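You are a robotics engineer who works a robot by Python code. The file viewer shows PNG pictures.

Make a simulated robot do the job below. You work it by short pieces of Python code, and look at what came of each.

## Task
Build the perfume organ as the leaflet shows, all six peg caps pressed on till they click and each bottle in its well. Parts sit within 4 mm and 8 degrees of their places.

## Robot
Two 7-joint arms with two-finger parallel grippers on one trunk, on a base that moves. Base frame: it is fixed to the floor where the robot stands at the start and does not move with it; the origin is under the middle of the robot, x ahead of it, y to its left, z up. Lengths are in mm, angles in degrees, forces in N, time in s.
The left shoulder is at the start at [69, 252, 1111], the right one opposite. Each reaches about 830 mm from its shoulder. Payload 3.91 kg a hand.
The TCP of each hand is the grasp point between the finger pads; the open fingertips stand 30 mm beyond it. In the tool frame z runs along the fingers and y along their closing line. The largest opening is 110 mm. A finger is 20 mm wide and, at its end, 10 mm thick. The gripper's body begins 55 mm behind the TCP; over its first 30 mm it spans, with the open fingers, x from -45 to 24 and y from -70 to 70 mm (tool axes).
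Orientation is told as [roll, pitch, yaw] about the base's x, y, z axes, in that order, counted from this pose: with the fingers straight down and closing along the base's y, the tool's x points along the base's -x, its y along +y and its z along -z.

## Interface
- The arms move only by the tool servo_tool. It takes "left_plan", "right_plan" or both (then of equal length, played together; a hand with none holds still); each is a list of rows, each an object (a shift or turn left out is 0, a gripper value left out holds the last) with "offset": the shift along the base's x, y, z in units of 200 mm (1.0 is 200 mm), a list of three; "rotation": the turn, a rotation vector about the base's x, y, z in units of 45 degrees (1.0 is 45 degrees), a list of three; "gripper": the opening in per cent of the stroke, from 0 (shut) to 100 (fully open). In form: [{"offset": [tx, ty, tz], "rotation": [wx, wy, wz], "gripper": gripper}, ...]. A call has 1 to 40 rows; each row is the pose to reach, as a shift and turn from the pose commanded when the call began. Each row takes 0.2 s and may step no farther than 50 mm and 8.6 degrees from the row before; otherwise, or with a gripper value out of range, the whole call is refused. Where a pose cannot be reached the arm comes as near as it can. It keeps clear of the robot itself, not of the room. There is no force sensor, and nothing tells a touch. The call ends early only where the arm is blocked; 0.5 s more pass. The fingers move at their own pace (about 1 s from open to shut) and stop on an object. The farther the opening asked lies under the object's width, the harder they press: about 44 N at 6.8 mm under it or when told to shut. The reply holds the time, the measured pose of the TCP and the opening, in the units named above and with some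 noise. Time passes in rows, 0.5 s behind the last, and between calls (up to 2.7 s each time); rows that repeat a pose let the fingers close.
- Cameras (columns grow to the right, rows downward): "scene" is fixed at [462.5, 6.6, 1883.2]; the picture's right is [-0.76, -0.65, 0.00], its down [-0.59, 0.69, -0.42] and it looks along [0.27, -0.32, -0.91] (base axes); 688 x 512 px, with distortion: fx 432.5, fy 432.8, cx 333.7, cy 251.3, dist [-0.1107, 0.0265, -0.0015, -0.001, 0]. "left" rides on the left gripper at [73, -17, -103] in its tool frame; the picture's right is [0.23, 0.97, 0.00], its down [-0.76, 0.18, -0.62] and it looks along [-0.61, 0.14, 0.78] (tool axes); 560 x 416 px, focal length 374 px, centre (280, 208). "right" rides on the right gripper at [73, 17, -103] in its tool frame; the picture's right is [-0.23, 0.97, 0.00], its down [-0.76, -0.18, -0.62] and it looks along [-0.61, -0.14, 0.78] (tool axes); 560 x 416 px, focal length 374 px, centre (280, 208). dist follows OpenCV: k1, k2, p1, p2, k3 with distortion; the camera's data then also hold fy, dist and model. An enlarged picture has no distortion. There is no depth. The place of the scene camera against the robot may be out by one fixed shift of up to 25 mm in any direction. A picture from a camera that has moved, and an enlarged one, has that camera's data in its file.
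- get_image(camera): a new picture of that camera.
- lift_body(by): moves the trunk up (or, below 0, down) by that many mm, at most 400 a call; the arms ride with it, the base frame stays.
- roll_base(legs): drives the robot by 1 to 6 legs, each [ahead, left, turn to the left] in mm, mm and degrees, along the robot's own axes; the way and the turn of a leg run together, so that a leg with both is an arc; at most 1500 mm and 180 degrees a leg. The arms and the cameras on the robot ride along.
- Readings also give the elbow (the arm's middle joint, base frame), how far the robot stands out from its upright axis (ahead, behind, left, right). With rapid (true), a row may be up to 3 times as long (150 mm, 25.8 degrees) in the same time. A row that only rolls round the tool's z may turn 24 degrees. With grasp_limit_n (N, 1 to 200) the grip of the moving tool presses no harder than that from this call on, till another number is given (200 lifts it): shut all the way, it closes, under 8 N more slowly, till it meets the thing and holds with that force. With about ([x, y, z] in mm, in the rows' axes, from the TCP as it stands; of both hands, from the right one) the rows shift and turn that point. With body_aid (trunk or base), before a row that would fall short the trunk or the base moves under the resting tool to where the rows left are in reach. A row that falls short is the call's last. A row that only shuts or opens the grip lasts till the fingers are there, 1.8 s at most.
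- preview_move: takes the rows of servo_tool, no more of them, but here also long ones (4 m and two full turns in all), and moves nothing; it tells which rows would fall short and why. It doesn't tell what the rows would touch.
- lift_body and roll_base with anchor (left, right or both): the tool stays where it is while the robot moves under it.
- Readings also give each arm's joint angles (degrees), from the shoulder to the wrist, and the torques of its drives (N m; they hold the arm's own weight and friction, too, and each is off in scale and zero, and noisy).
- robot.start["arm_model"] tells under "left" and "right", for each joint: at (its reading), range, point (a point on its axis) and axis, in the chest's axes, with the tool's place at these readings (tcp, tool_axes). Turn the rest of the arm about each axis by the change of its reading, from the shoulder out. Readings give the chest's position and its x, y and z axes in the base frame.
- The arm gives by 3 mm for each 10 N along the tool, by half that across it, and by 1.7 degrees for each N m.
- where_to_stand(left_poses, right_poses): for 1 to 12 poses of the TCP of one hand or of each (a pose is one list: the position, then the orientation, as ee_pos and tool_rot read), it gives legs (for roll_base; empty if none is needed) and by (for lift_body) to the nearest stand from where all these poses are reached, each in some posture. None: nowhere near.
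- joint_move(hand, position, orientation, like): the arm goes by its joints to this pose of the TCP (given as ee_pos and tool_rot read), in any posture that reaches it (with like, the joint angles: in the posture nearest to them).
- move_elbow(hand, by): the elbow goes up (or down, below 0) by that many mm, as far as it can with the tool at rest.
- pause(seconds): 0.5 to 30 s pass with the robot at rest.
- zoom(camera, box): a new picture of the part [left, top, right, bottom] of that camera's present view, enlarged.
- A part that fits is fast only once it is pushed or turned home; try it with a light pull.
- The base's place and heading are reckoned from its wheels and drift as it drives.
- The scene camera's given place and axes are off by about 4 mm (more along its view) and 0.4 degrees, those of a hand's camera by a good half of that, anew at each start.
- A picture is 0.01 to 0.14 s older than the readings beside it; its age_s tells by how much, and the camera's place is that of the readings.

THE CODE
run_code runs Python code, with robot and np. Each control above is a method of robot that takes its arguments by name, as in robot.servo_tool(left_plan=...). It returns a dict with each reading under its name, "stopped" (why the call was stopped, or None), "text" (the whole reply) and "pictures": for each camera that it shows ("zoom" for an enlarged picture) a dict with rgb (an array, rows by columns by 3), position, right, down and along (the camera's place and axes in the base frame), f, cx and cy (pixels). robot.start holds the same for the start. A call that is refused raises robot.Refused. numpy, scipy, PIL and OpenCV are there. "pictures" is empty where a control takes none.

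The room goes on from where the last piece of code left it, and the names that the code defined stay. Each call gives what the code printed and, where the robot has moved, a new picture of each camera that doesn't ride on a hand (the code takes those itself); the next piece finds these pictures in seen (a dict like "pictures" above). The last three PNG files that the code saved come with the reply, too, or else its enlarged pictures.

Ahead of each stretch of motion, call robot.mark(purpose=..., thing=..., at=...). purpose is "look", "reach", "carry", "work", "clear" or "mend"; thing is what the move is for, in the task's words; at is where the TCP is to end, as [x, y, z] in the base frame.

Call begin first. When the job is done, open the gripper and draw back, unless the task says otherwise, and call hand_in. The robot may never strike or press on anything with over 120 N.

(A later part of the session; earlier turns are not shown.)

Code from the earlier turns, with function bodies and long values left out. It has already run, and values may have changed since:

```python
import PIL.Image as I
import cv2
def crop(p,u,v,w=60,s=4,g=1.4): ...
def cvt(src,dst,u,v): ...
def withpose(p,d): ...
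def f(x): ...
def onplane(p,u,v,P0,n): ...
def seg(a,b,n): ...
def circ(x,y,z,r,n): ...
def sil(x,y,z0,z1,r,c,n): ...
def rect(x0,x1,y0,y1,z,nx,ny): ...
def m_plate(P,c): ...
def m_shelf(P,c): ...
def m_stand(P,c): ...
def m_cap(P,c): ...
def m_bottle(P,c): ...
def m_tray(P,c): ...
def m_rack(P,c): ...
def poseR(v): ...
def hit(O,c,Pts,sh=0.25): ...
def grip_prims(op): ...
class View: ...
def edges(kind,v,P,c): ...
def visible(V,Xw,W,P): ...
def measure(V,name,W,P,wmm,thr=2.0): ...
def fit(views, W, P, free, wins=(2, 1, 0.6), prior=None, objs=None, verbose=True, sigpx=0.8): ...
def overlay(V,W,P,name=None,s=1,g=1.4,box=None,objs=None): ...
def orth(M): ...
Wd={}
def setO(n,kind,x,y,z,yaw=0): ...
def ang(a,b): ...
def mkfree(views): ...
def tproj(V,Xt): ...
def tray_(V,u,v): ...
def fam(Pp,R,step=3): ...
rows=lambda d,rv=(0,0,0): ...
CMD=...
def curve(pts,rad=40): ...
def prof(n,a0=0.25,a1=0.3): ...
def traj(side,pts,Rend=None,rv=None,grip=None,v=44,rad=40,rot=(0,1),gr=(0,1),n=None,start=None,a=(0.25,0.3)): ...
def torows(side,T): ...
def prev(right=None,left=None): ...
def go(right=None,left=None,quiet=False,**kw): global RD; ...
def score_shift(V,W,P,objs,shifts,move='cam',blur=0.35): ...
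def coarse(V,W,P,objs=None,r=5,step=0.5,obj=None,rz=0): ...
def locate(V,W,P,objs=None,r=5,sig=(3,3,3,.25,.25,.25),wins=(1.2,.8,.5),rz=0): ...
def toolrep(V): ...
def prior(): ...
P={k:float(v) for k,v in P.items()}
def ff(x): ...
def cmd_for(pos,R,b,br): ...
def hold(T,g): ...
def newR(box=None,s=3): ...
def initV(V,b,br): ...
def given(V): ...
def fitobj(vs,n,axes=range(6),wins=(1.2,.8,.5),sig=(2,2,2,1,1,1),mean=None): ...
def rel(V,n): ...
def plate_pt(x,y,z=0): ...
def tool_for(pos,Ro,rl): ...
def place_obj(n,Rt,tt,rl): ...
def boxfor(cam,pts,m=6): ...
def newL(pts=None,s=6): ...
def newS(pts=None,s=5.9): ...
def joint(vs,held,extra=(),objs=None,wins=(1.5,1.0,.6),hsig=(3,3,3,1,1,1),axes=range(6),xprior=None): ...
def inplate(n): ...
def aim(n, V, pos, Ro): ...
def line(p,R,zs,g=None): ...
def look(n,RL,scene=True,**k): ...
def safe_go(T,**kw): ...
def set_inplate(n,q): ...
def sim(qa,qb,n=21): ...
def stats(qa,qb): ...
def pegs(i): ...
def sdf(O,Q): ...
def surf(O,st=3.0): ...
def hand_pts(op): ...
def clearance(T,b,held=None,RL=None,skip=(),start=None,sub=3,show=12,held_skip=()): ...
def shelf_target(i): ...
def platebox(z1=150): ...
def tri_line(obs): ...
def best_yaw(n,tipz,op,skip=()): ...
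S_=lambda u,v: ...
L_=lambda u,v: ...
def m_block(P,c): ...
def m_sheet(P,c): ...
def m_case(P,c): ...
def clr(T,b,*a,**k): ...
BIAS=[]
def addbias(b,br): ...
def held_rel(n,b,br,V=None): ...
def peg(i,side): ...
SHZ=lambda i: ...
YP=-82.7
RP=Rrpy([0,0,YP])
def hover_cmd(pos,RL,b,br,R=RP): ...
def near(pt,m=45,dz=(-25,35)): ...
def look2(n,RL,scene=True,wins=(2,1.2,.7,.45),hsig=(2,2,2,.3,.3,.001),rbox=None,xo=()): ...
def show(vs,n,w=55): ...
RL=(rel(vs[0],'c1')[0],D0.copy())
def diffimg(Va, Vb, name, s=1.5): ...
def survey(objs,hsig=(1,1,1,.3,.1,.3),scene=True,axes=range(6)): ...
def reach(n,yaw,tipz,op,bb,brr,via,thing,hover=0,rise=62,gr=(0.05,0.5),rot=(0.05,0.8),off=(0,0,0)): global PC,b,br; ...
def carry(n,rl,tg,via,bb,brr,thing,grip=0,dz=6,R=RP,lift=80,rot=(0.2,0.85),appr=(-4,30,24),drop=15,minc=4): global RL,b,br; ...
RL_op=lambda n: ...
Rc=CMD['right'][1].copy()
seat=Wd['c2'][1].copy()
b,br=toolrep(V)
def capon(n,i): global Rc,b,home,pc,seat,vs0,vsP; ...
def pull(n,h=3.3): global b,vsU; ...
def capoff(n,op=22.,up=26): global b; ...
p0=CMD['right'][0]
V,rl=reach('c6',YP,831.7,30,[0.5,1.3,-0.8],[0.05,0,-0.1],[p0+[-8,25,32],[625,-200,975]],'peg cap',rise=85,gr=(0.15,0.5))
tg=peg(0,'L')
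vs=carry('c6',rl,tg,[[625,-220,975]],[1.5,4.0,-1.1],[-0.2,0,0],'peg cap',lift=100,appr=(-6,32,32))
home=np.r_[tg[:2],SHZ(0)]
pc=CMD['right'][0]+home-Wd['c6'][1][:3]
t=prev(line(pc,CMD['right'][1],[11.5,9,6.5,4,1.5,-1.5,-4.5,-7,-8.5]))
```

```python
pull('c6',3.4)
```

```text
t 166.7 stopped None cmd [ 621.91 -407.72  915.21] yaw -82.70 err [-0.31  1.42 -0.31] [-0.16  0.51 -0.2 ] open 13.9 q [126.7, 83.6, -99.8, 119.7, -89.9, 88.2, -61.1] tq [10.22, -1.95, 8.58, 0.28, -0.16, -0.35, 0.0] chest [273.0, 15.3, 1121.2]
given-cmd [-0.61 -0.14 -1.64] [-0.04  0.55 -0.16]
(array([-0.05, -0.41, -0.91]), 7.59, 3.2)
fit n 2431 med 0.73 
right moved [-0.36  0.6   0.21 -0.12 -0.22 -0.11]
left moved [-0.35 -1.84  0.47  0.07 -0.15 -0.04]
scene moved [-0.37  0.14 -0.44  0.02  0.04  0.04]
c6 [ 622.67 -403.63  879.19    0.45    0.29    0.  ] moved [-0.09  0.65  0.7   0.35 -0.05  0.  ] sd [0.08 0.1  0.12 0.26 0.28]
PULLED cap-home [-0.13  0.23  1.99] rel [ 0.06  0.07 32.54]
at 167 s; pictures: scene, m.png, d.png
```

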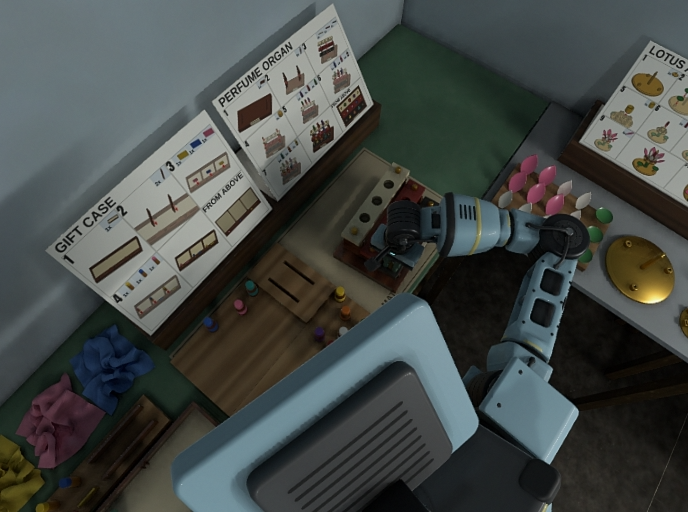

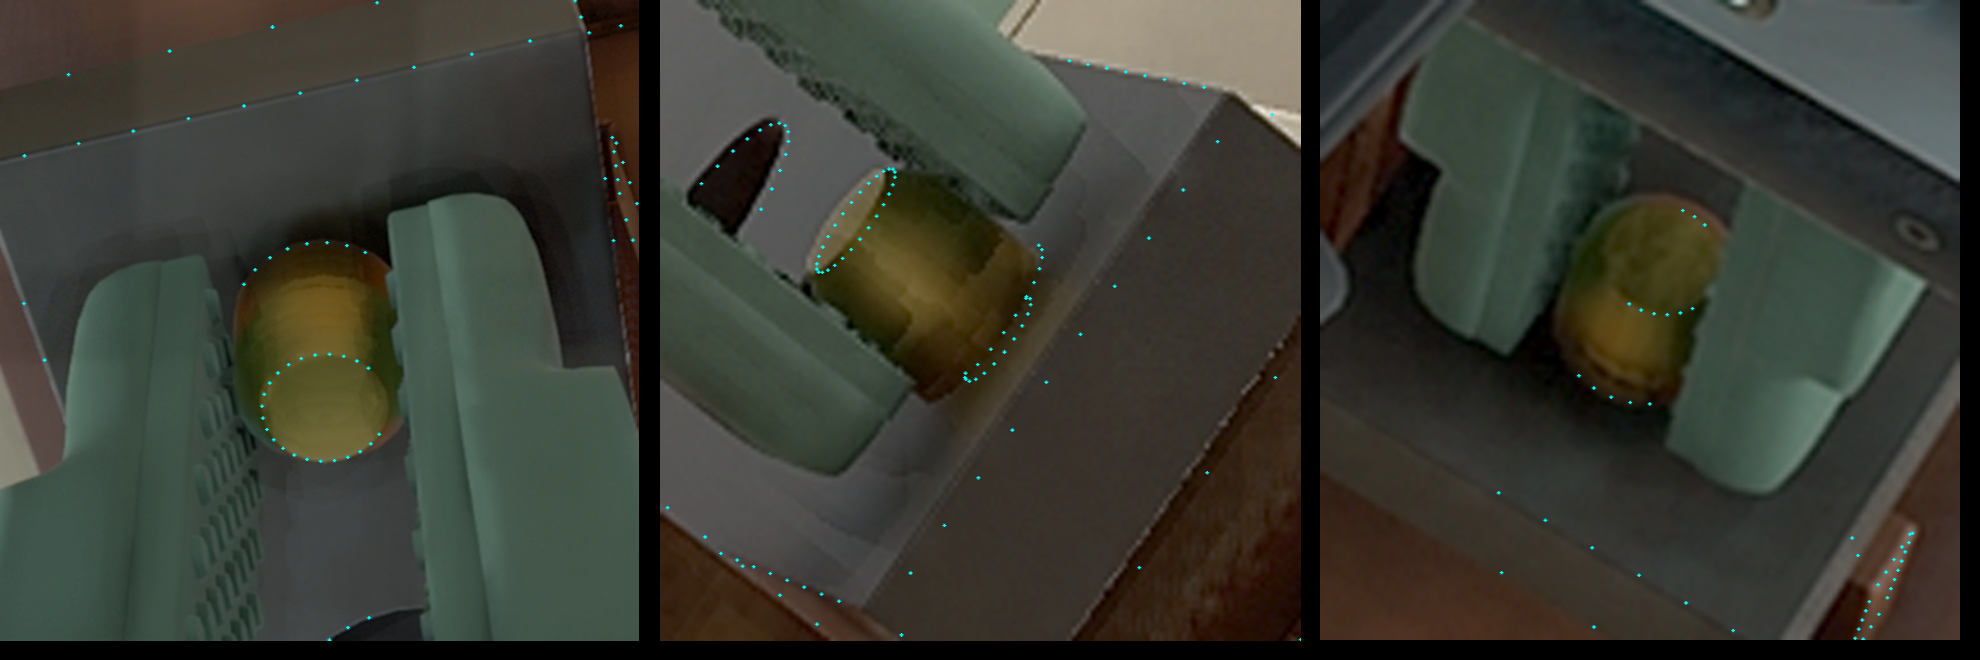

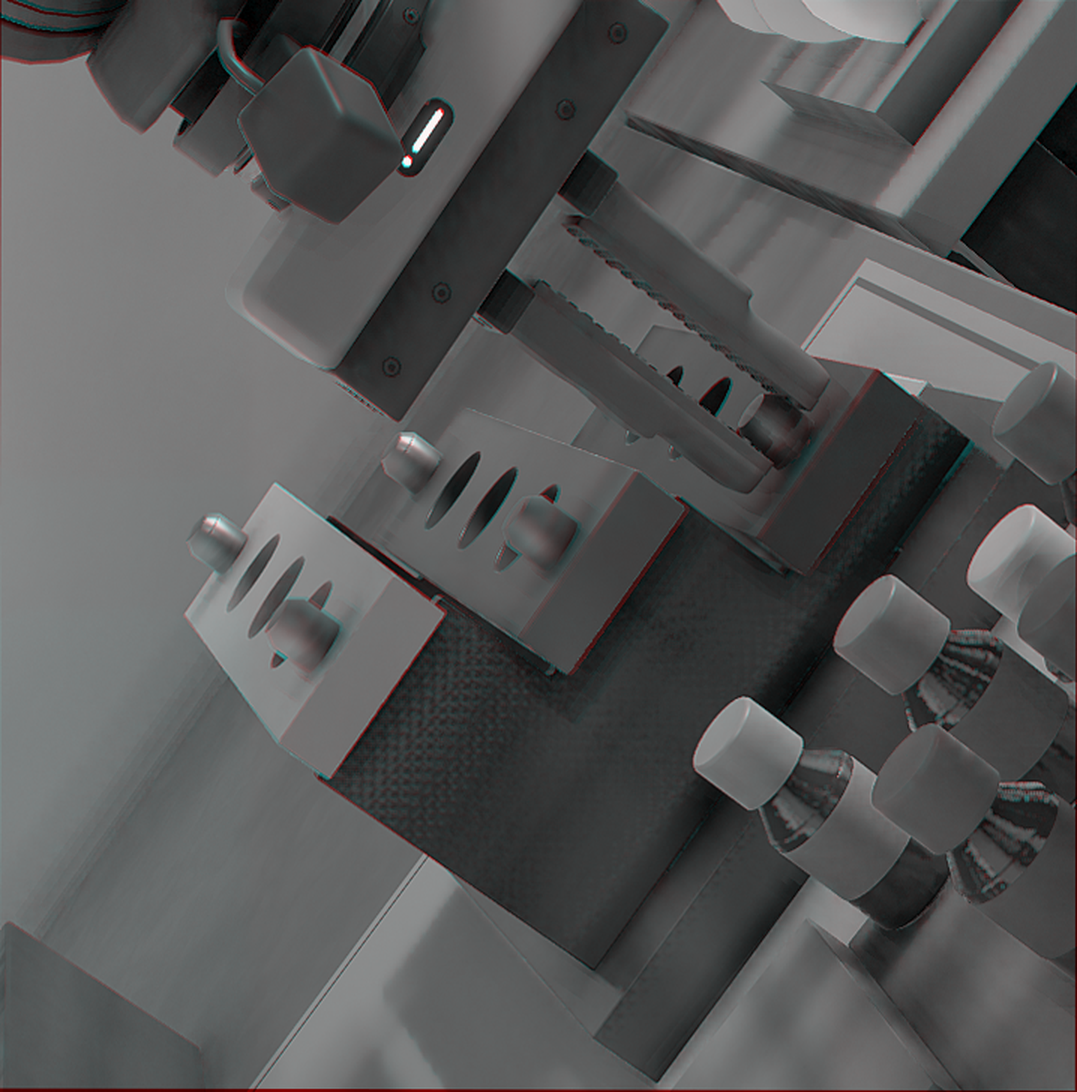

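```python
vs=capoff('c6'); 
keep={n:Wd[n][1].copy() for n in Wd}
joint(vs,['c1','c2','c3','c4','c5','c6'],wins=(1.2,.7,.45),hsig=(1,1,1,.3,.1,.3),axes=(0,1,2))
for n,(i,s) in {'c1':(2,'L'),'c2':(2,'R'),'c3':(1,'L'),'c4':(1,'R'),'c5':(0,'R'),'c6':(0,'L')}.items(): print(n,Wd[n][1][:3]-peg(i,s))
for n in keep: Wd[n][1][:]=keep[n]
def leaf(box,name):
    z=robot.zoom(camera='scene',box=box)['pictures']['zoom']['rgb']
    a=np.clip(255*(z/255.)**0.8*1.15,0,255).astype(np.uint8)
    I.fromarray(a).rotate(-42,resample=I.BICUBIC,expand=True).resize((1200,int(1200*I.fromarray(a).rotate(-42,expand=True).size[1]/I.fromarray(a).rotate(-42,expand=True).size[0])),I.LANCZOS).save(name)
leaf([255,100,385,210],'a.png'); leaf([280,50,385,140],'b.png')
overlay(vs[1],Wd,P,'l.png',s=1.5)
```

```text
t 167.1 stopped None cmd [ 621.91 -407.72  912.21] yaw -82.70 err [-1.01  0.82  0.19] [-0.11  0.11 -0.1 ] open 13.9 q [126.5, 83.9, -99.9, 120.0, -90.3, 87.6, -61.1] tq [8.87, -1.34, 7.61, 0.2, -0.24, -0.45, 0.02] chest [272.6, 15.4, 1121.3]
t 168.3 stopped None cmd [ 621.91 -407.72  937.81] yaw -82.70 err [0.49 1.72 0.19] [-0.    0.03 -0.1 ] open 21.9 q [128.3, 83.9, -97.1, 120.0, -87.8, 91.4, -61.1] tq [8.39, -2.25, 7.15, -0.09, 0.01, 0.04, 0.01] chest [272.9, 15.5, 1121.3]
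fit n 2616 med 0.46 
right moved [-0.09  0.54 -0.46 -0.17 -0.15 -0.2 ]
left moved [-0.03 -0.14  0.32  0.01 -0.02 -0.03]
scene moved [-0.06  0.08 -0.3   0.01  0.02 -0.01]
c6 [ 622.86 -403.93  878.6     0.      0.      0.  ] moved [-0.01  0.06  0.09  0.    0.    0.  ] sd [0.03 0.07 0.08]
LEFT cap-home [ 0.06 -0.07  1.4 ]
fit n 2606 med 0.44 
right moved [-0.27 -0.32  0.13  0.1  -0.11 -0.05]
left moved [ 0.05  0.15  0.18  0.01  0.01 -0.  ]
scene moved [ 0.09 -0.08 -0.27 -0.   -0.01 -0.01]
c1 [ 731.32 -389.33  948.41    0.      0.      0.  ] moved [ 0.24 -0.5  -0.02  0.    0.    0.  ] sd [0.06 0.1  0.08]
c2 [ 757.97 -596.58  947.6     0.      0.      0.  ] moved [ 0.03 -0.16 -0.24  0.    0.    0.  ] sd [0.08 0.14 0.1 ]
c3 [ 677.04 -396.76  913.64    0.      0.      0.  ] moved [-0.   -0.31  0.04  0.    0.    0.  ] sd [0.05 0.07 0.07]
c4 [ 703.78 -603.84  912.63    0.      0.      0.  ] moved [ 0.07 -0.32 -0.31  0.    0.    0.  ] sd [0.07 0.16 0.11]
c5 [ 649.4  -610.66  878.3     0.      0.      0.  ] moved [0. 0. 0. 0. 0. 0.] sd [1. 1. 1.]
c6 [ 622.83 -403.96  878.6     0.      0.      0.  ] moved [-0.03 -0.03 -0.    0.    0.    0.  ] sd [0.03 0.07 0.08]
c1 [ 0.08 -0.19 -7.45]
c2 [-0.21 -0.35 -7.7 ]
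c3 [ 0.02 -0.26 -7.22]
c4 [-0.06 -0.33 -7.85]
c5 [-0.08  0.13 -7.36]
c6 [ 0.02 -0.09 -7.25]
at 168 s; pictures: scene, a.png, b.png, l.png
```

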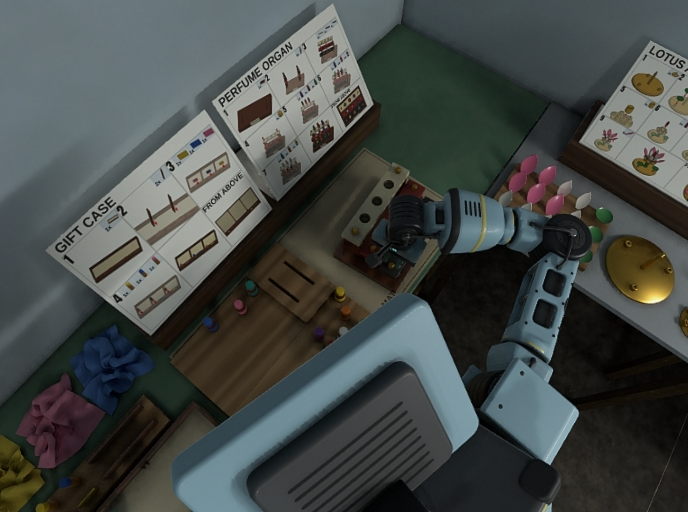

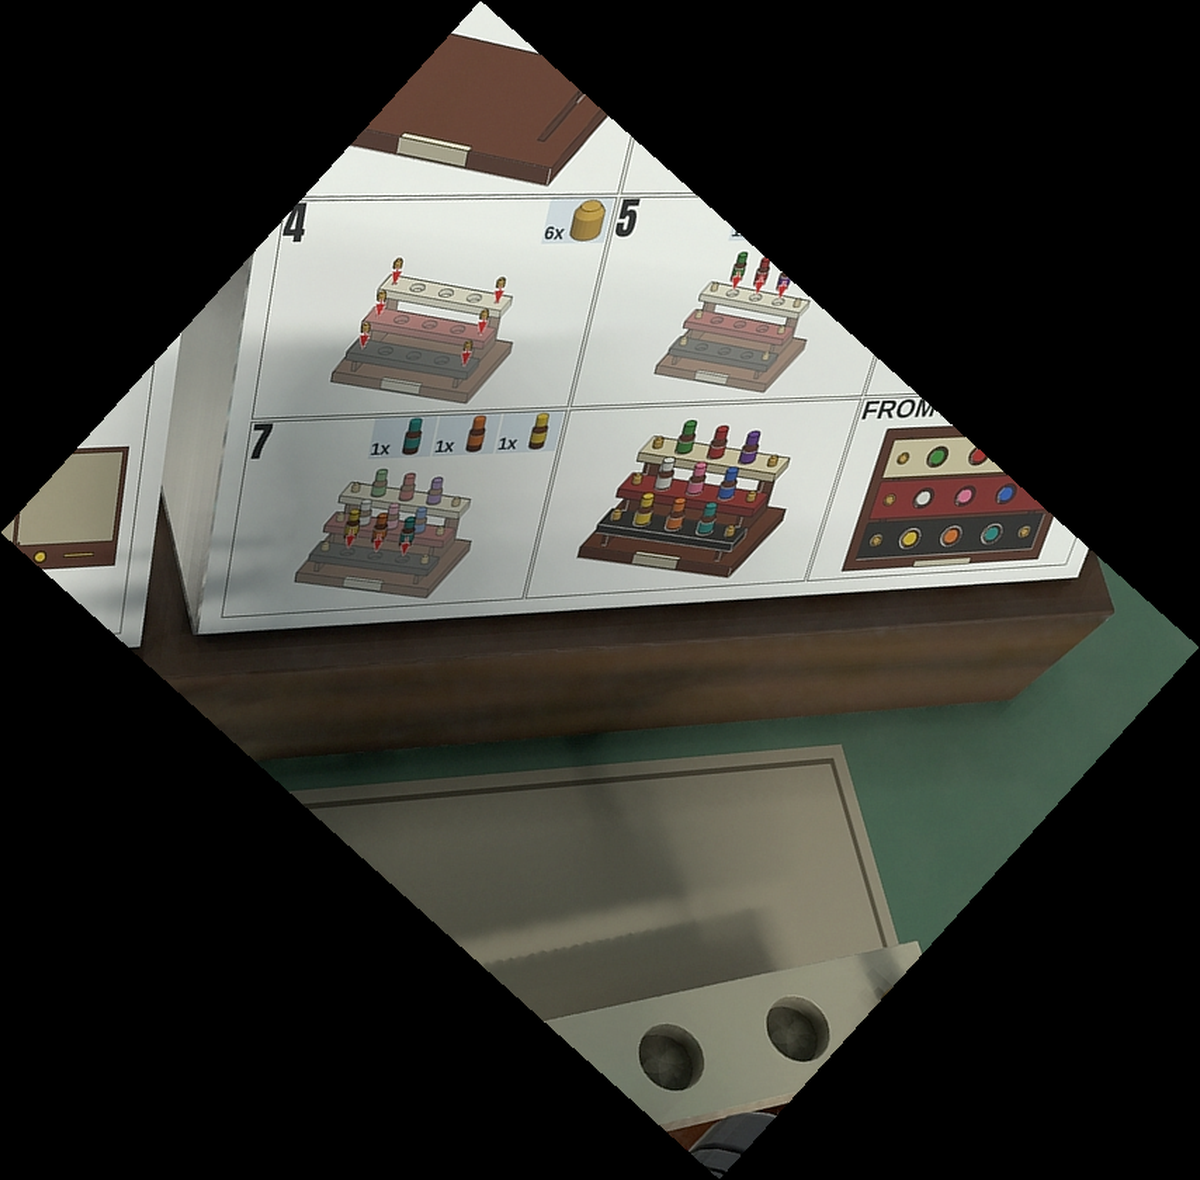

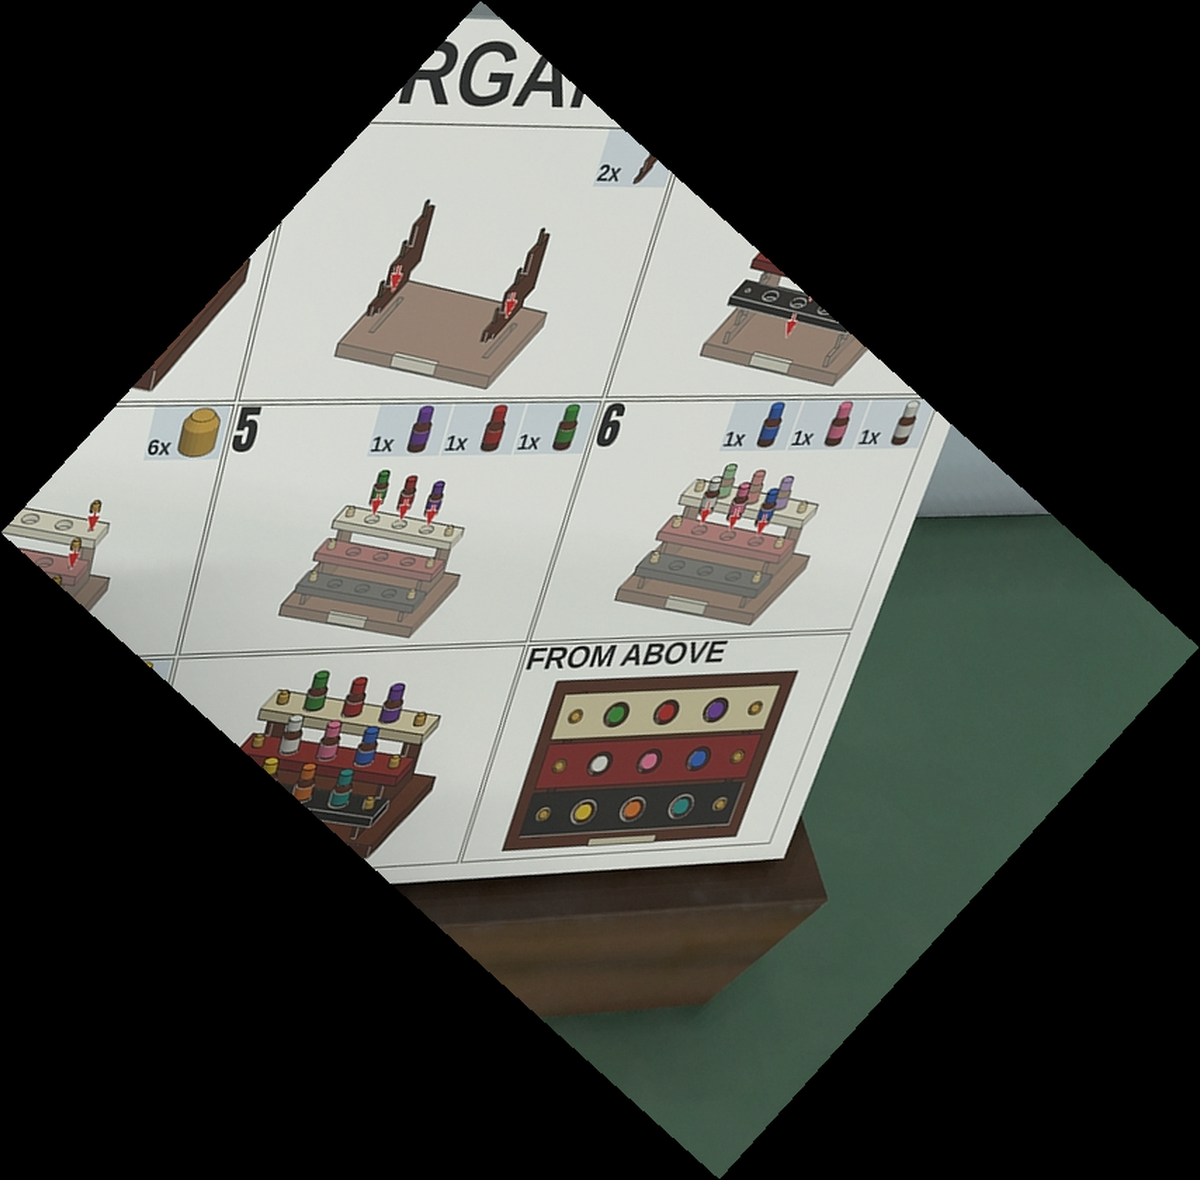

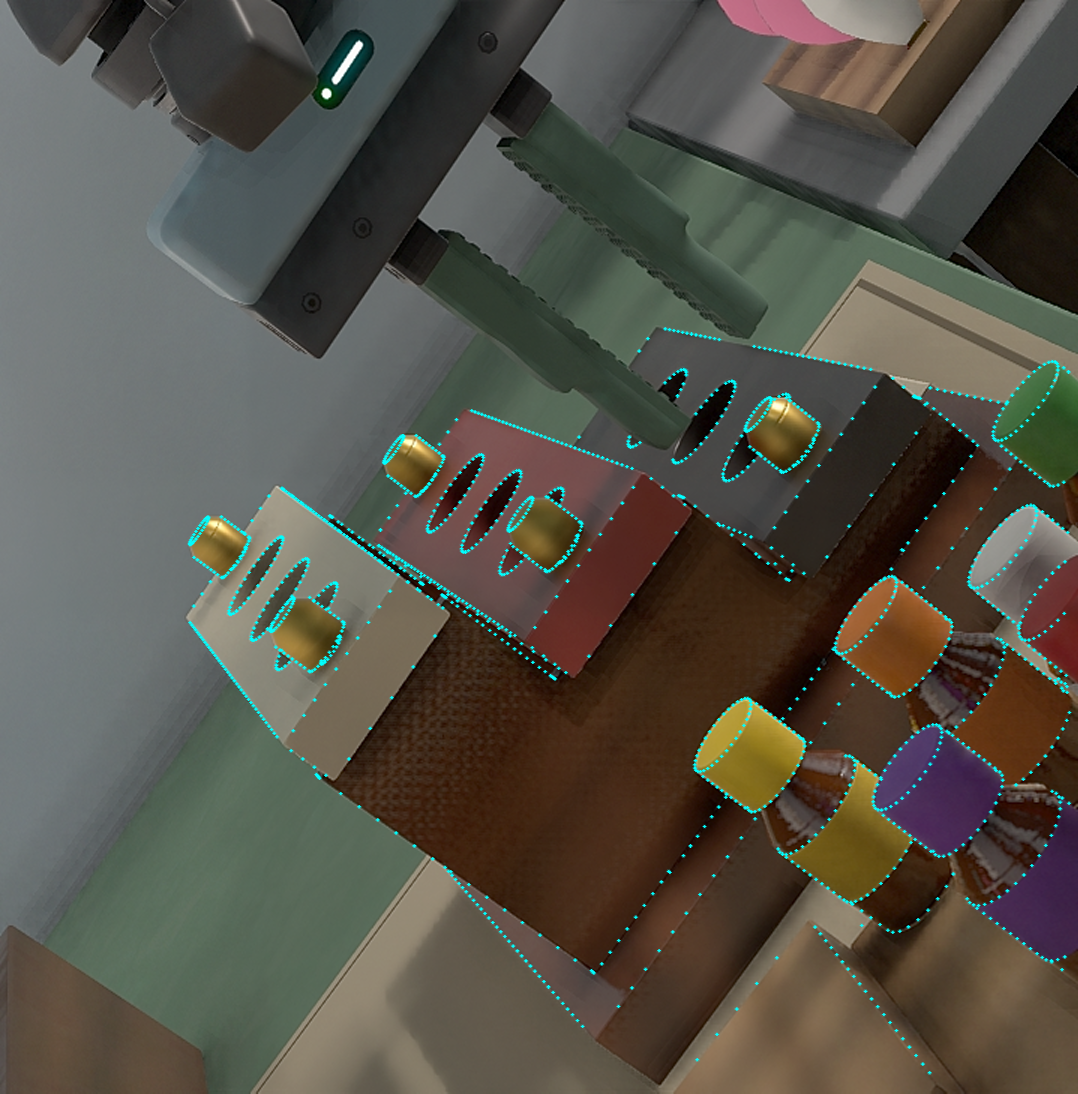

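```python
def well(i,k):
    v=Wd[('shK','shR','shC')[i]][1]; return v[:3]+poseR(v)@[0,k*P['wp'],0]
V=vs[2]
ims=[]
for (V,i,k) in ((vs[2],2,0),(vs[2],2,-1)):
    c=well(i,k); u,v=V.proj(c)[0]; ww=55
    s=6; img=V.p['rgb']; 
    x0,y0=int(u-ww),int(v-ww)
    a=cv2.resize(img[y0:y0+2*ww,x0:x0+2*ww],None,fx=s,fy=s,interpolation=cv2.INTER_CUBIC); a=np.clip(255*(a/255.)**0.7,0,255).astype(np.uint8).copy()
    th=np.radians(np.arange(0,360,10))
    for d,col in ((0,(0,255,255)),(8,(255,0,0)),(10,(0,255,0)),(12,(255,255,0))):
        q=V.proj(c+np.c_[P['wr']*np.cos(th),P['wr']*np.sin(th),-d+0*th])
        for p in q: cv2.circle(a,(int((p[0]-x0)*s),int((p[1]-y0)*s)),1,col,-1)
    ims.append(a)
I.fromarray(np.hstack(ims)).save('w.png')
for n in ('purple','red','green'): best_yaw(n,874.8,30)
best_yaw('red',874.8,30,skip=('purple',)); 
best_yaw('purple',874.8,27)
print([ (np.round(x[0]) if hasattr(x[0],'__len__') else x[0],)+tuple(np.round(y,2) for y in x[1:]) for x in BIAS][-22:])
```

```text
purple -180:23 -170:20 -160:17 -150:14 -140:9 -130:6 -120:4 -110:5 -100:6 -90:6 -80:4 -70:4 -60:7 -50:11 -40:15 -30:18 -20:19 -10:21 0:23 10:20
red -180:6 -170:6 -160:4 -150:5 -140:8 -130:6 -120:4 -110:5 -100:6 -90:6 -80:4 -70:4 -60:7 -50:11 -40:8 -30:5 -20:4 -10:6 0:6 10:6
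green -180:16 -170:18 -160:21 -150:25 -140:24 -130:20 -120:18 -110:16 -100:16 -90:18 -80:18 -70:16 -60:16 -50:16 -40:16 -30:17 -20:17 -10:16 0:16 10:18
red -180:6 -170:6 -160:4 -150:5 -140:8 -130:13 -120:17 -110:20 -100:23 -90:25 -80:22 -70:19 -60:16 -50:12 -40:8 -30:5 -20:4 -10:6 0:6 10:6
purple -180:23 -170:20 -160:18 -150:14 -140:10 -130:7 -120:6 -110:6 -100:7 -90:7 -80:6 -70:6 -60:8 -50:11 -40:15 -30:18 -20:20 -10:22 0:23 10:20
[(array([ 680., -262.,  906.]), np.float64(2.5), array([ 1.61,  3.68, -0.61]), array([-0.18,  0.13, -0.09])), (array([ 683., -230.,  862.]), np.float64(2.69), array([ 0.69,  3.03, -0.57]), array([-0.26, -0.12, -0.25])), (array([ 729., -390.,  996.]), np.float64(-82.6), array([ 1.35,  2.09, -2.16]), array([0.09, 0.04, 0.16])), (array([652., -68., 863.]), np.float64(-82.7), array([ 1.25,  1.52, -0.08]), array([0.16, 0.21, 0.14])), (array([ 757., -602.,  997.]), np.float64(-82.6), array([ 1.2 ,  3.87, -1.13]), array([ 0.15, -0.12, -0.2 ])), (array([869., -56., 896.]), np.float64(2.0), array([ 0.18,  2.22, -0.78]), array([ 0.01,  0.28, -0.25])), (array([870., -56., 863.]), np.float64(2.25), array([ 0.37,  3.  , -1.2 ]), array([ 0.03,  0.1 , -0.03])), (array([ 675., -400.,  960.]), np.float64(-82.6), array([ 1.31,  4.05, -1.11]), array([-0.47,  0.2 ,  0.17])), (array([799.,  97., 863.]), np.float64(-82.7), array([-0.51,  0.83, -0.93]), array([ 0.09, -0.06,  0.01])), (array([ 703., -608.,  960.]), np.float64(-82.6), array([ 1.17,  3.98, -2.4 ]), array([-0.33, -0.02,  0.04])), (array([621.,  94., 863.]), np.float64(-82.7), array([ 0.39,  1.16, -0.72]), array([ 0.03,  0.06, -0.13])), (array([ 648., -615.,  927.]), np.float64(-82.7), array([ 2.04,  4.88, -1.07]), array([-0.4 , -0.23, -0.12])), (array([563.,  71., 862.]), np.float64(-82.6), array([ 0.53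,  1.18, -1.74]), array([ 0.02, -0.01, -0.2 ])), (array([ 621., -408.,  925.]), np.float64(-82.7), array([ 0.92,  4.05, -1.72]), array([-0.1 ,  0.34,  0.01]))]
at 168 s; pictures: w.png
```

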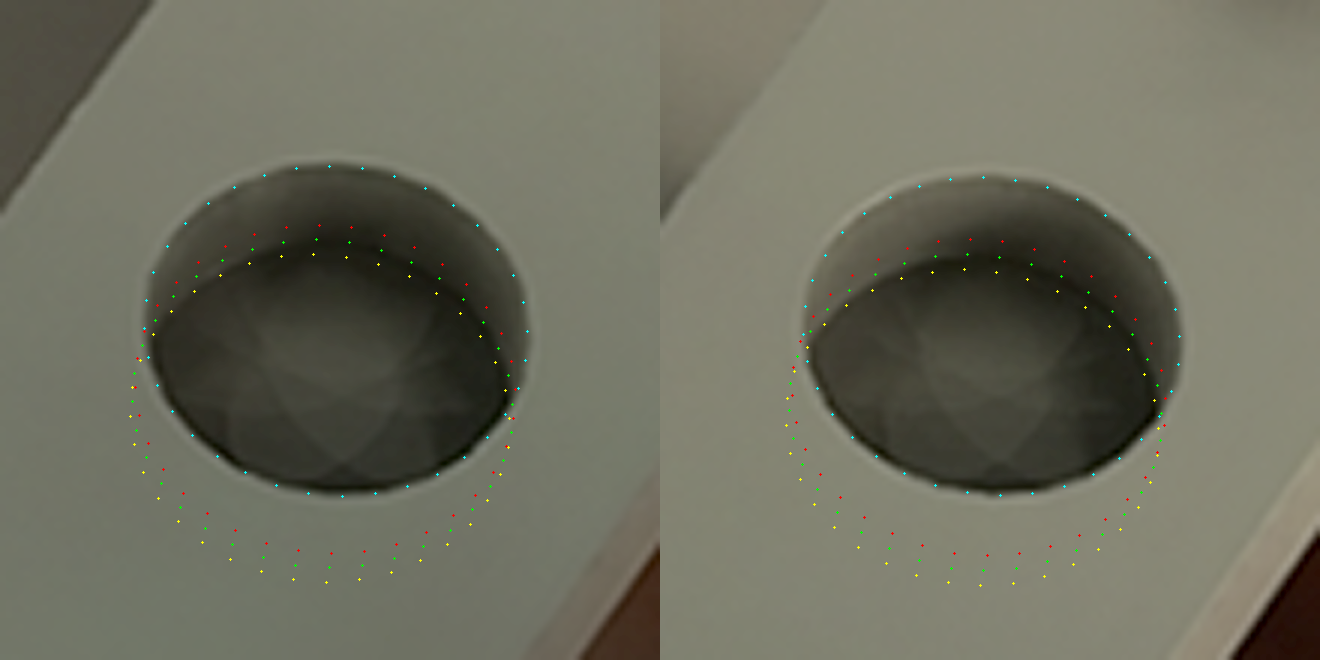

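```python
WD=10.3
p0=CMD['right'][0]
V,rl=reach('purple',-47,874.8,31,[1.2,2.6,-0.7],[0,0,0],[p0+[0,25,35]],'purple bottle',rise=55,gr=(0.15,0.6),rot=(0.15,0.8))
```

```text
clearance {'hand-purple': (5.9, 8.0), 'hand-shR': (7.3, 0.3), 'hand-red': (11.8, 8.0), 'hand-stL': (15.5, 0.3), 'hand-c6': (19.5, 0.3), 'hand-white': (19.8, 8.0)}
preview 9 rows: every row is in reach
t 170.5 stopped None cmd [ 648.37 -167.5   905.5 ] yaw -47.00 err [-0.97  1.8  -0.9 ] [-0.07 -0.07 -0.  ] open 30.8 q [125.5, 45.8, -100.3, 121.9, -89.2, 82.9, -57.3] tq [14.04, 0.3, 6.83, 0.14, -0.1, -0.1, -0.03] chest [273.2, 15.5, 1119.0]
given-cmd [-1.53  0.16 -1.1 ] [-0.08 -0.   -0.01]
fit n 574 med 0.63 {'0:tray': 12, '0:rack': 10, '0:green': 143, '0:white': 110, '0:purple': 151, '0:red': 148}
coarse (array([-0.45,  0.79, -0.42]), 8.53, 3.41) d [-0.66  1.17 -0.36 -0.03  0.03  0.13] sd [0.07 0.07 0.07 0.03 0.03 0.01]
tool in map [ 649.   -163.68  904.45] [ -0.04   0.   -46.87] bias [ 0.63  3.82 -1.05] [-0.03  0.03  0.13]
rel [-1.28 -0.36 75.84]
at 171 s; pictures: scene, r.png
```

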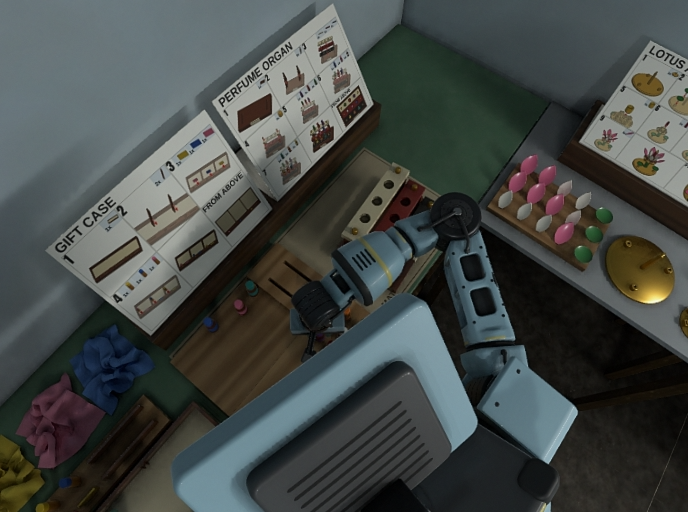

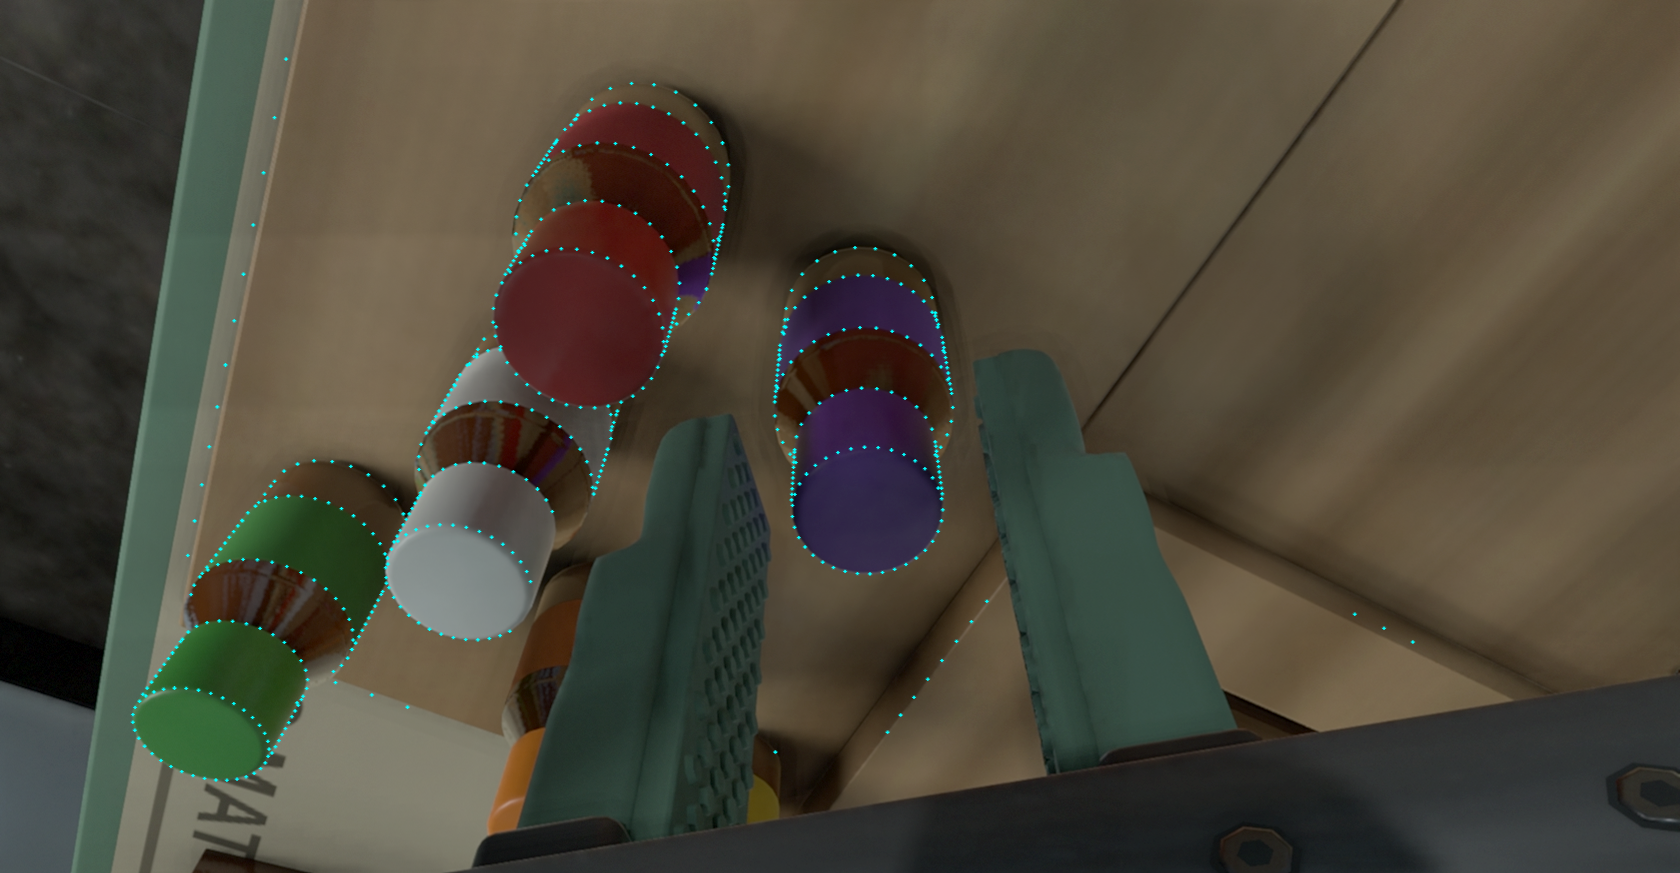

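```python
tg=well(2,-1); print(tg)
vs=carry('purple',rl,tg,[[700,-330,1070]],[1.3,3.7,-1.4],[-0.1,0,0],'purple bottle',grip=15,dz=6,lift=110,appr=(-4,30,32),drop=16)
show(vs,'purple',w=75)
```

```text
[ 751.71 -549.85  947.05]
clearance {'held-tray': (3.8, 0.3), 'held-shC': (6.0, 15.0), 'hand-red': (12.4, 0.3), 'held-red': (16.5, 1.3)}
preview 15 rows: every row is in reach
t 171.3 stopped None cmd [ 648.37 -167.5   905.5 ] yaw -47.00 err [-1.07  1.7  -1.1 ] [-0.07 -0.07 -0.  ] open 18.1 q [125.5, 45.8, -100.3, 121.9, -89.2, 82.8, -57.3] tq [14.23, -0.27, 7.18, 0.12, -0.05, -0.04, 0.02] chest [273.2, 15.3, 1119.0]
t 174.7 stopped None cmd [ 750.09 -552.29 1029.99] yaw -82.70 err [-0.19 -0.61 -1.99] [ 0.01 -0.09  0.2 ] open 18.1 q [136.2, 66.0, -96.5, 67.1, -87.1, 101.3, -96.3] tq [14.18, -3.79, 6.85, 0.25, -0.1, -0.1, 0.05] chest [272.8, 14.4, 1121.9]
given-cmd [-1.18 -0.62 -0.1 ] [ 0.05 -0.1   0.1 ]
(array([-0.94,  0.59, -1.33]), 9.2, 3.59)
fit n 3547 med 0.53 
right moved [-0.32 -0.2  -0.5   0.07  0.02  0.12]
left moved [ 0.05  0.05  0.64  0.04 -0.01 -0.03]
scene moved [-0.02  0.12 -0.45 -0.    0.   -0.01]
purple [ 750.25 -548.81  952.27    0.01    0.35    0.  ] moved [-0.51  0.45  0.55  0.01  0.35  0.  ] sd [0.05 0.07 0.06 0.09 0.09]
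tool in map [ 750.25 -548.08 1026.67] [ -0.01   0.07 -82.58] bias [ 0.16  4.21 -3.32] [-0.03  0.02  0.12]
rel [-0.81 -0.08 74.4 ] obj-target [-1.45  1.04  5.22]
at 175 s; pictures: scene, m.png
```

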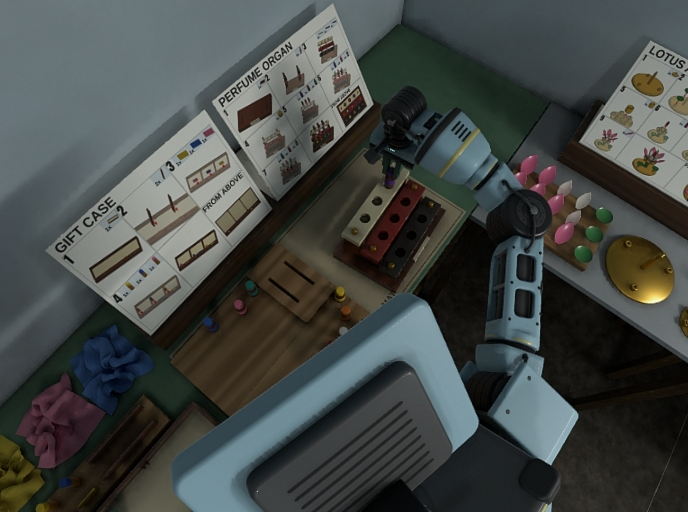

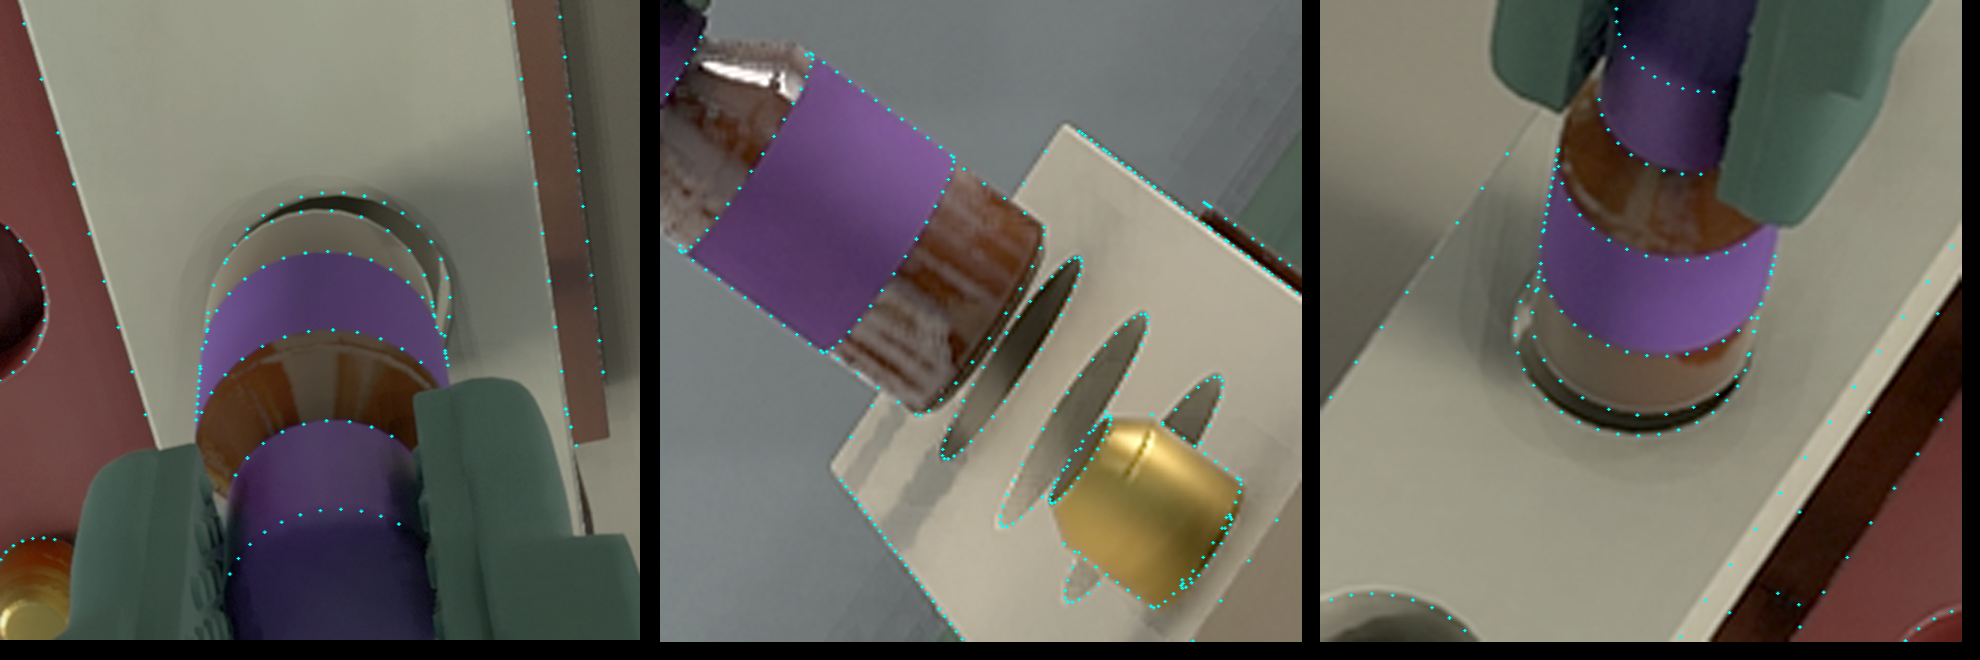

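```python
def botin(n,check=True):
    global b,pc,Rc,home,vsB,seat
    home=tg.copy(); Rc=CMD['right'][1].copy()
    h=Wd[n][1][2]-home[2]
    pc=CMD['right'][0]+home-Wd[n][1][:3]
    robot.mark(purpose='carry',thing=n+' bottle',at=(pc-[0,0,WD]).round().tolist())
    if check:
        safe_go(line(pc,Rc,[max(h-1.5,2.5),1.5,-0.7,-3]))
        vsB=look2(n,RL); e=Wd[n][1][:3]-home; print('ENTERED bottle-home',e,Wd[n][1][3:],'rel',rel(vsB[0],n)[0])
        if not (e[2]<-1.2 and np.hypot(*e[:2])<1.4):
            show(vsB,n,w=75); return False
        b=toolrep(vsB[0])[0]; pc=CMD['right'][0]+[-0.5*e[0],-0.5*e[1],-e[2]]
        go(line(pc,Rc,[-6,-8.7,-WD-0.5]))
    else:
        safe_go(line(pc,Rc,[max(h-1.5,2.5),1.5,-1,-4,-7,-9.5,-WD-0.8]))
    vsB=look2(n,RL); e=Wd[n][1][:3]-home; print('DOWN bottle-home',e,Wd[n][1][3:],'rel',rel(vsB[0],n)[0]); seat=Wd[n][1].copy(); show(vsB,n,w=75)
    return True
ok=botin('purple')
```

```text
preview 4 rows: every row is in reach
t 175.9 stopped None cmd [ 751.55 -553.33 1021.78] yaw -82.70 err [ 0.05  0.83 -0.08] [ 0.02 -0.19  0.1 ] open 18.1 q [135.2, 65.9, -96.6, 66.9, -87.1, 100.3, -96.5] tq [13.68, -3.67, 6.81, 0.03, 0.09, -0.06, -0.03] chest [272.9, 14.3, 1121.8]
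given-cmd [-0.55  0.29 -0.49] [-0.02 -0.07  0.13]
(array([1.03, 0.32, 0.91]), 9.37, 3.84)
fit n 3498 med 0.52 
right moved [-0.47  0.17 -0.67 -0.03 -0.1  -0.01]
left moved [ 0.11 -0.08  0.45  0.03 -0.03 -0.04]
scene moved [-0.03  0.07 -0.44 -0.   -0.   -0.02]
purple [ 752.52 -549.46  944.41   -0.07    0.4     0.  ] moved [-0.22  0.07 -0.55 -0.14  0.38  0.  ] sd [0.05 0.08 0.06 0.11 0.11]
ENTERED bottle-home [ 0.82  0.38 -2.64] [-0.07  0.4   0.  ] rel [-0.81 -0.12 74.32]
tool in map [ 752.44 -548.69 1018.73] [  0.08   0.03 -82.59] bias [ 0.89  4.64 -3.05] [-0.06 -0.08  0.11]
t 176.8 stopped None cmd [ 751.14 -553.53 1013.61] yaw -82.70 err [0.16 1.23 0.19] [ 0.02 -0.19  0.1 ] open 18.1 q [134.4, 66.2, -96.6, 67.3, -87.1, 99.4, -96.3] tq [13.08, -3.91, 6.52, 0.18, -0.03, -0.13, 0.03] chest [272.7, 14.5, 1121.9]
given-cmd [-0.54  0.57 -0.58] [ 0.03 -0.03  0.11]
(array([ 0.49, -0.09,  1.12]), 9.31, 3.67)
fit n 3475 med 0.53 
right moved [-0.52  0.25 -0.23 -0.02 -0.08 -0.01]
left moved [ 0.    0.17  0.62  0.03 -0.04 -0.04]
scene moved [-0.03  0.12 -0.41 -0.    0.   -0.01]
purple [ 752.22 -549.51  937.15   -0.1     0.3     0.  ] moved [-0.3   0.19 -0.13 -0.17  0.28  0.  ] sd [0.06 0.08 0.06 0.11 0.11]
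DOWN bottle-home [ 0.52  0.34 -9.9 ] [-0.1  0.3  0. ] rel [-0.82 -0.09 74.31]
at 177 s; pictures: scene, m.png
```

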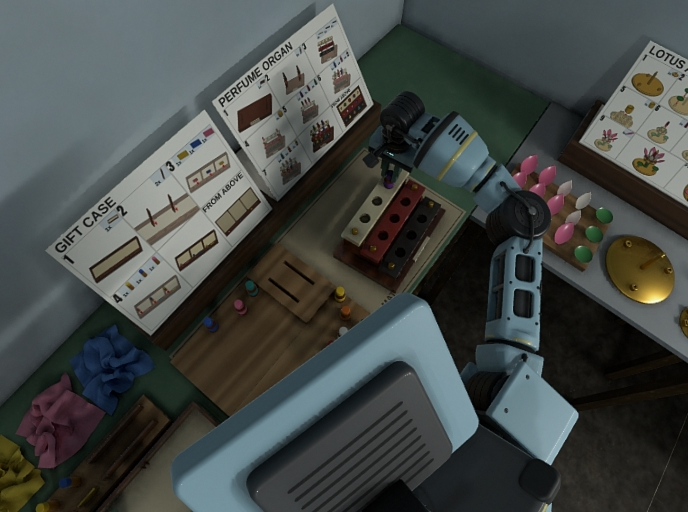

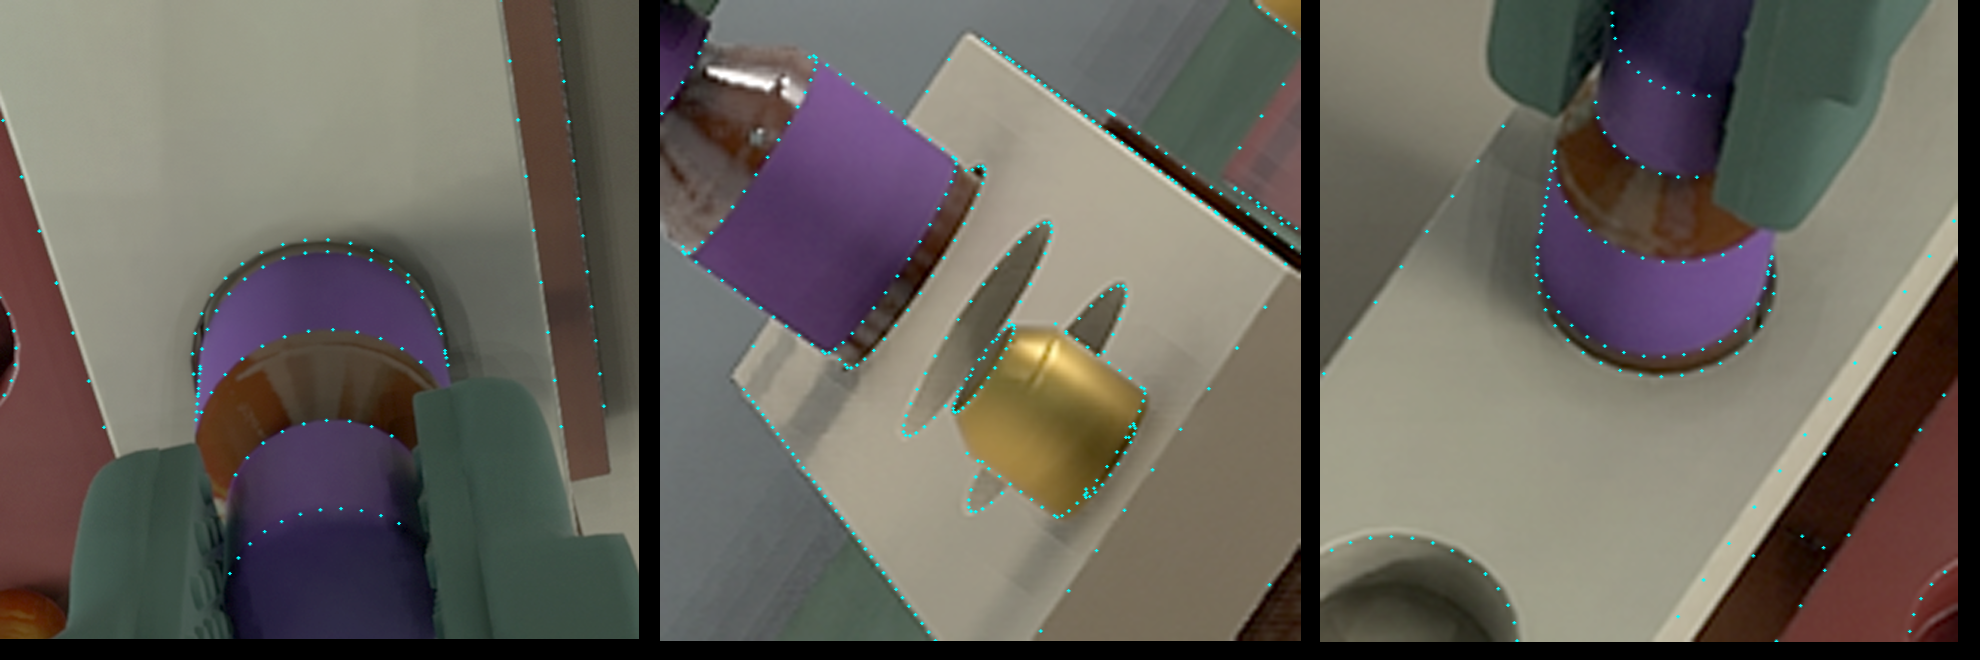

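```python
def botoff(n,op=30.,up=26):
    global b
    p=CMD['right'][0].copy()
    robot.mark(purpose='clear',thing=n+' bottle',at=(p+[0,0,up]).round().tolist())
    go([(p,Rc,op),(p+[0,0,8],Rc,op),(p+[0,0,up],Rc,op)])
    vs=survey([n],axes=(0,1,2,3,4)); print('LEFT bottle-home',Wd[n][1][:3]-home,Wd[n][1][3:]); show(vs,n,w=130); return vs
vs=botoff('purple')
p0=CMD['right'][0]
pc_,Rc_=cmd_for(np.r_[Wd['red'][1][:2],904.8],RP,np.array([0.9,2.8,-0.9]),np.zeros(3))
T=traj('right',[p0+[-10,25,14],[650,-270,1010],pc_+[0,0,55],pc_],Rend=Rc_,grip=31,gr=(0.15,.5),rad=[20,60,30],a=(0.2,0.3))
res=clr(T,np.array([1.,3.3,-1.5]),show=30); prev(T)
```

```text
t 178.0 stopped None cmd [ 751.14 -553.53 1039.61] yaw -82.70 err [ 0.26  1.43 -0.21] [-0.07 -0.2   0.1 ] open 30.4 q [136.6, 65.1, -95.4, 65.6, -87.6, 102.7, -96.9] tq [13.97, -4.6, 6.57, -0.02, -0.07, 0.03, -0.06] chest [272.7, 14.6, 1121.9]
fit n 3685 med 0.53 
right moved [-0.69  0.47 -0.38 -0.14 -0.12 -0.  ]
left moved [-0.03  0.18  0.45  0.01 -0.04 -0.04]
scene moved [-0.02  0.1  -0.42 -0.    0.   -0.02]
purple [ 752.14 -549.45  937.12   -0.31    0.16    0.  ] moved [-0.09  0.06 -0.03 -0.22 -0.14  0.  ] sd [0.04 0.08 0.06 0.1  0.06]
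LEFT bottle-home [ 0.43  0.4  -9.93] [-0.31  0.16  0.  ]
clearance {'hand-red': (5.7, 13.0), 'hand-purple': (13.9, 0.3), 'hand-white': (23.6, 14.0)}
preview 14 rows: every row is in reach
at 178 s; pictures: scene, m.png
```

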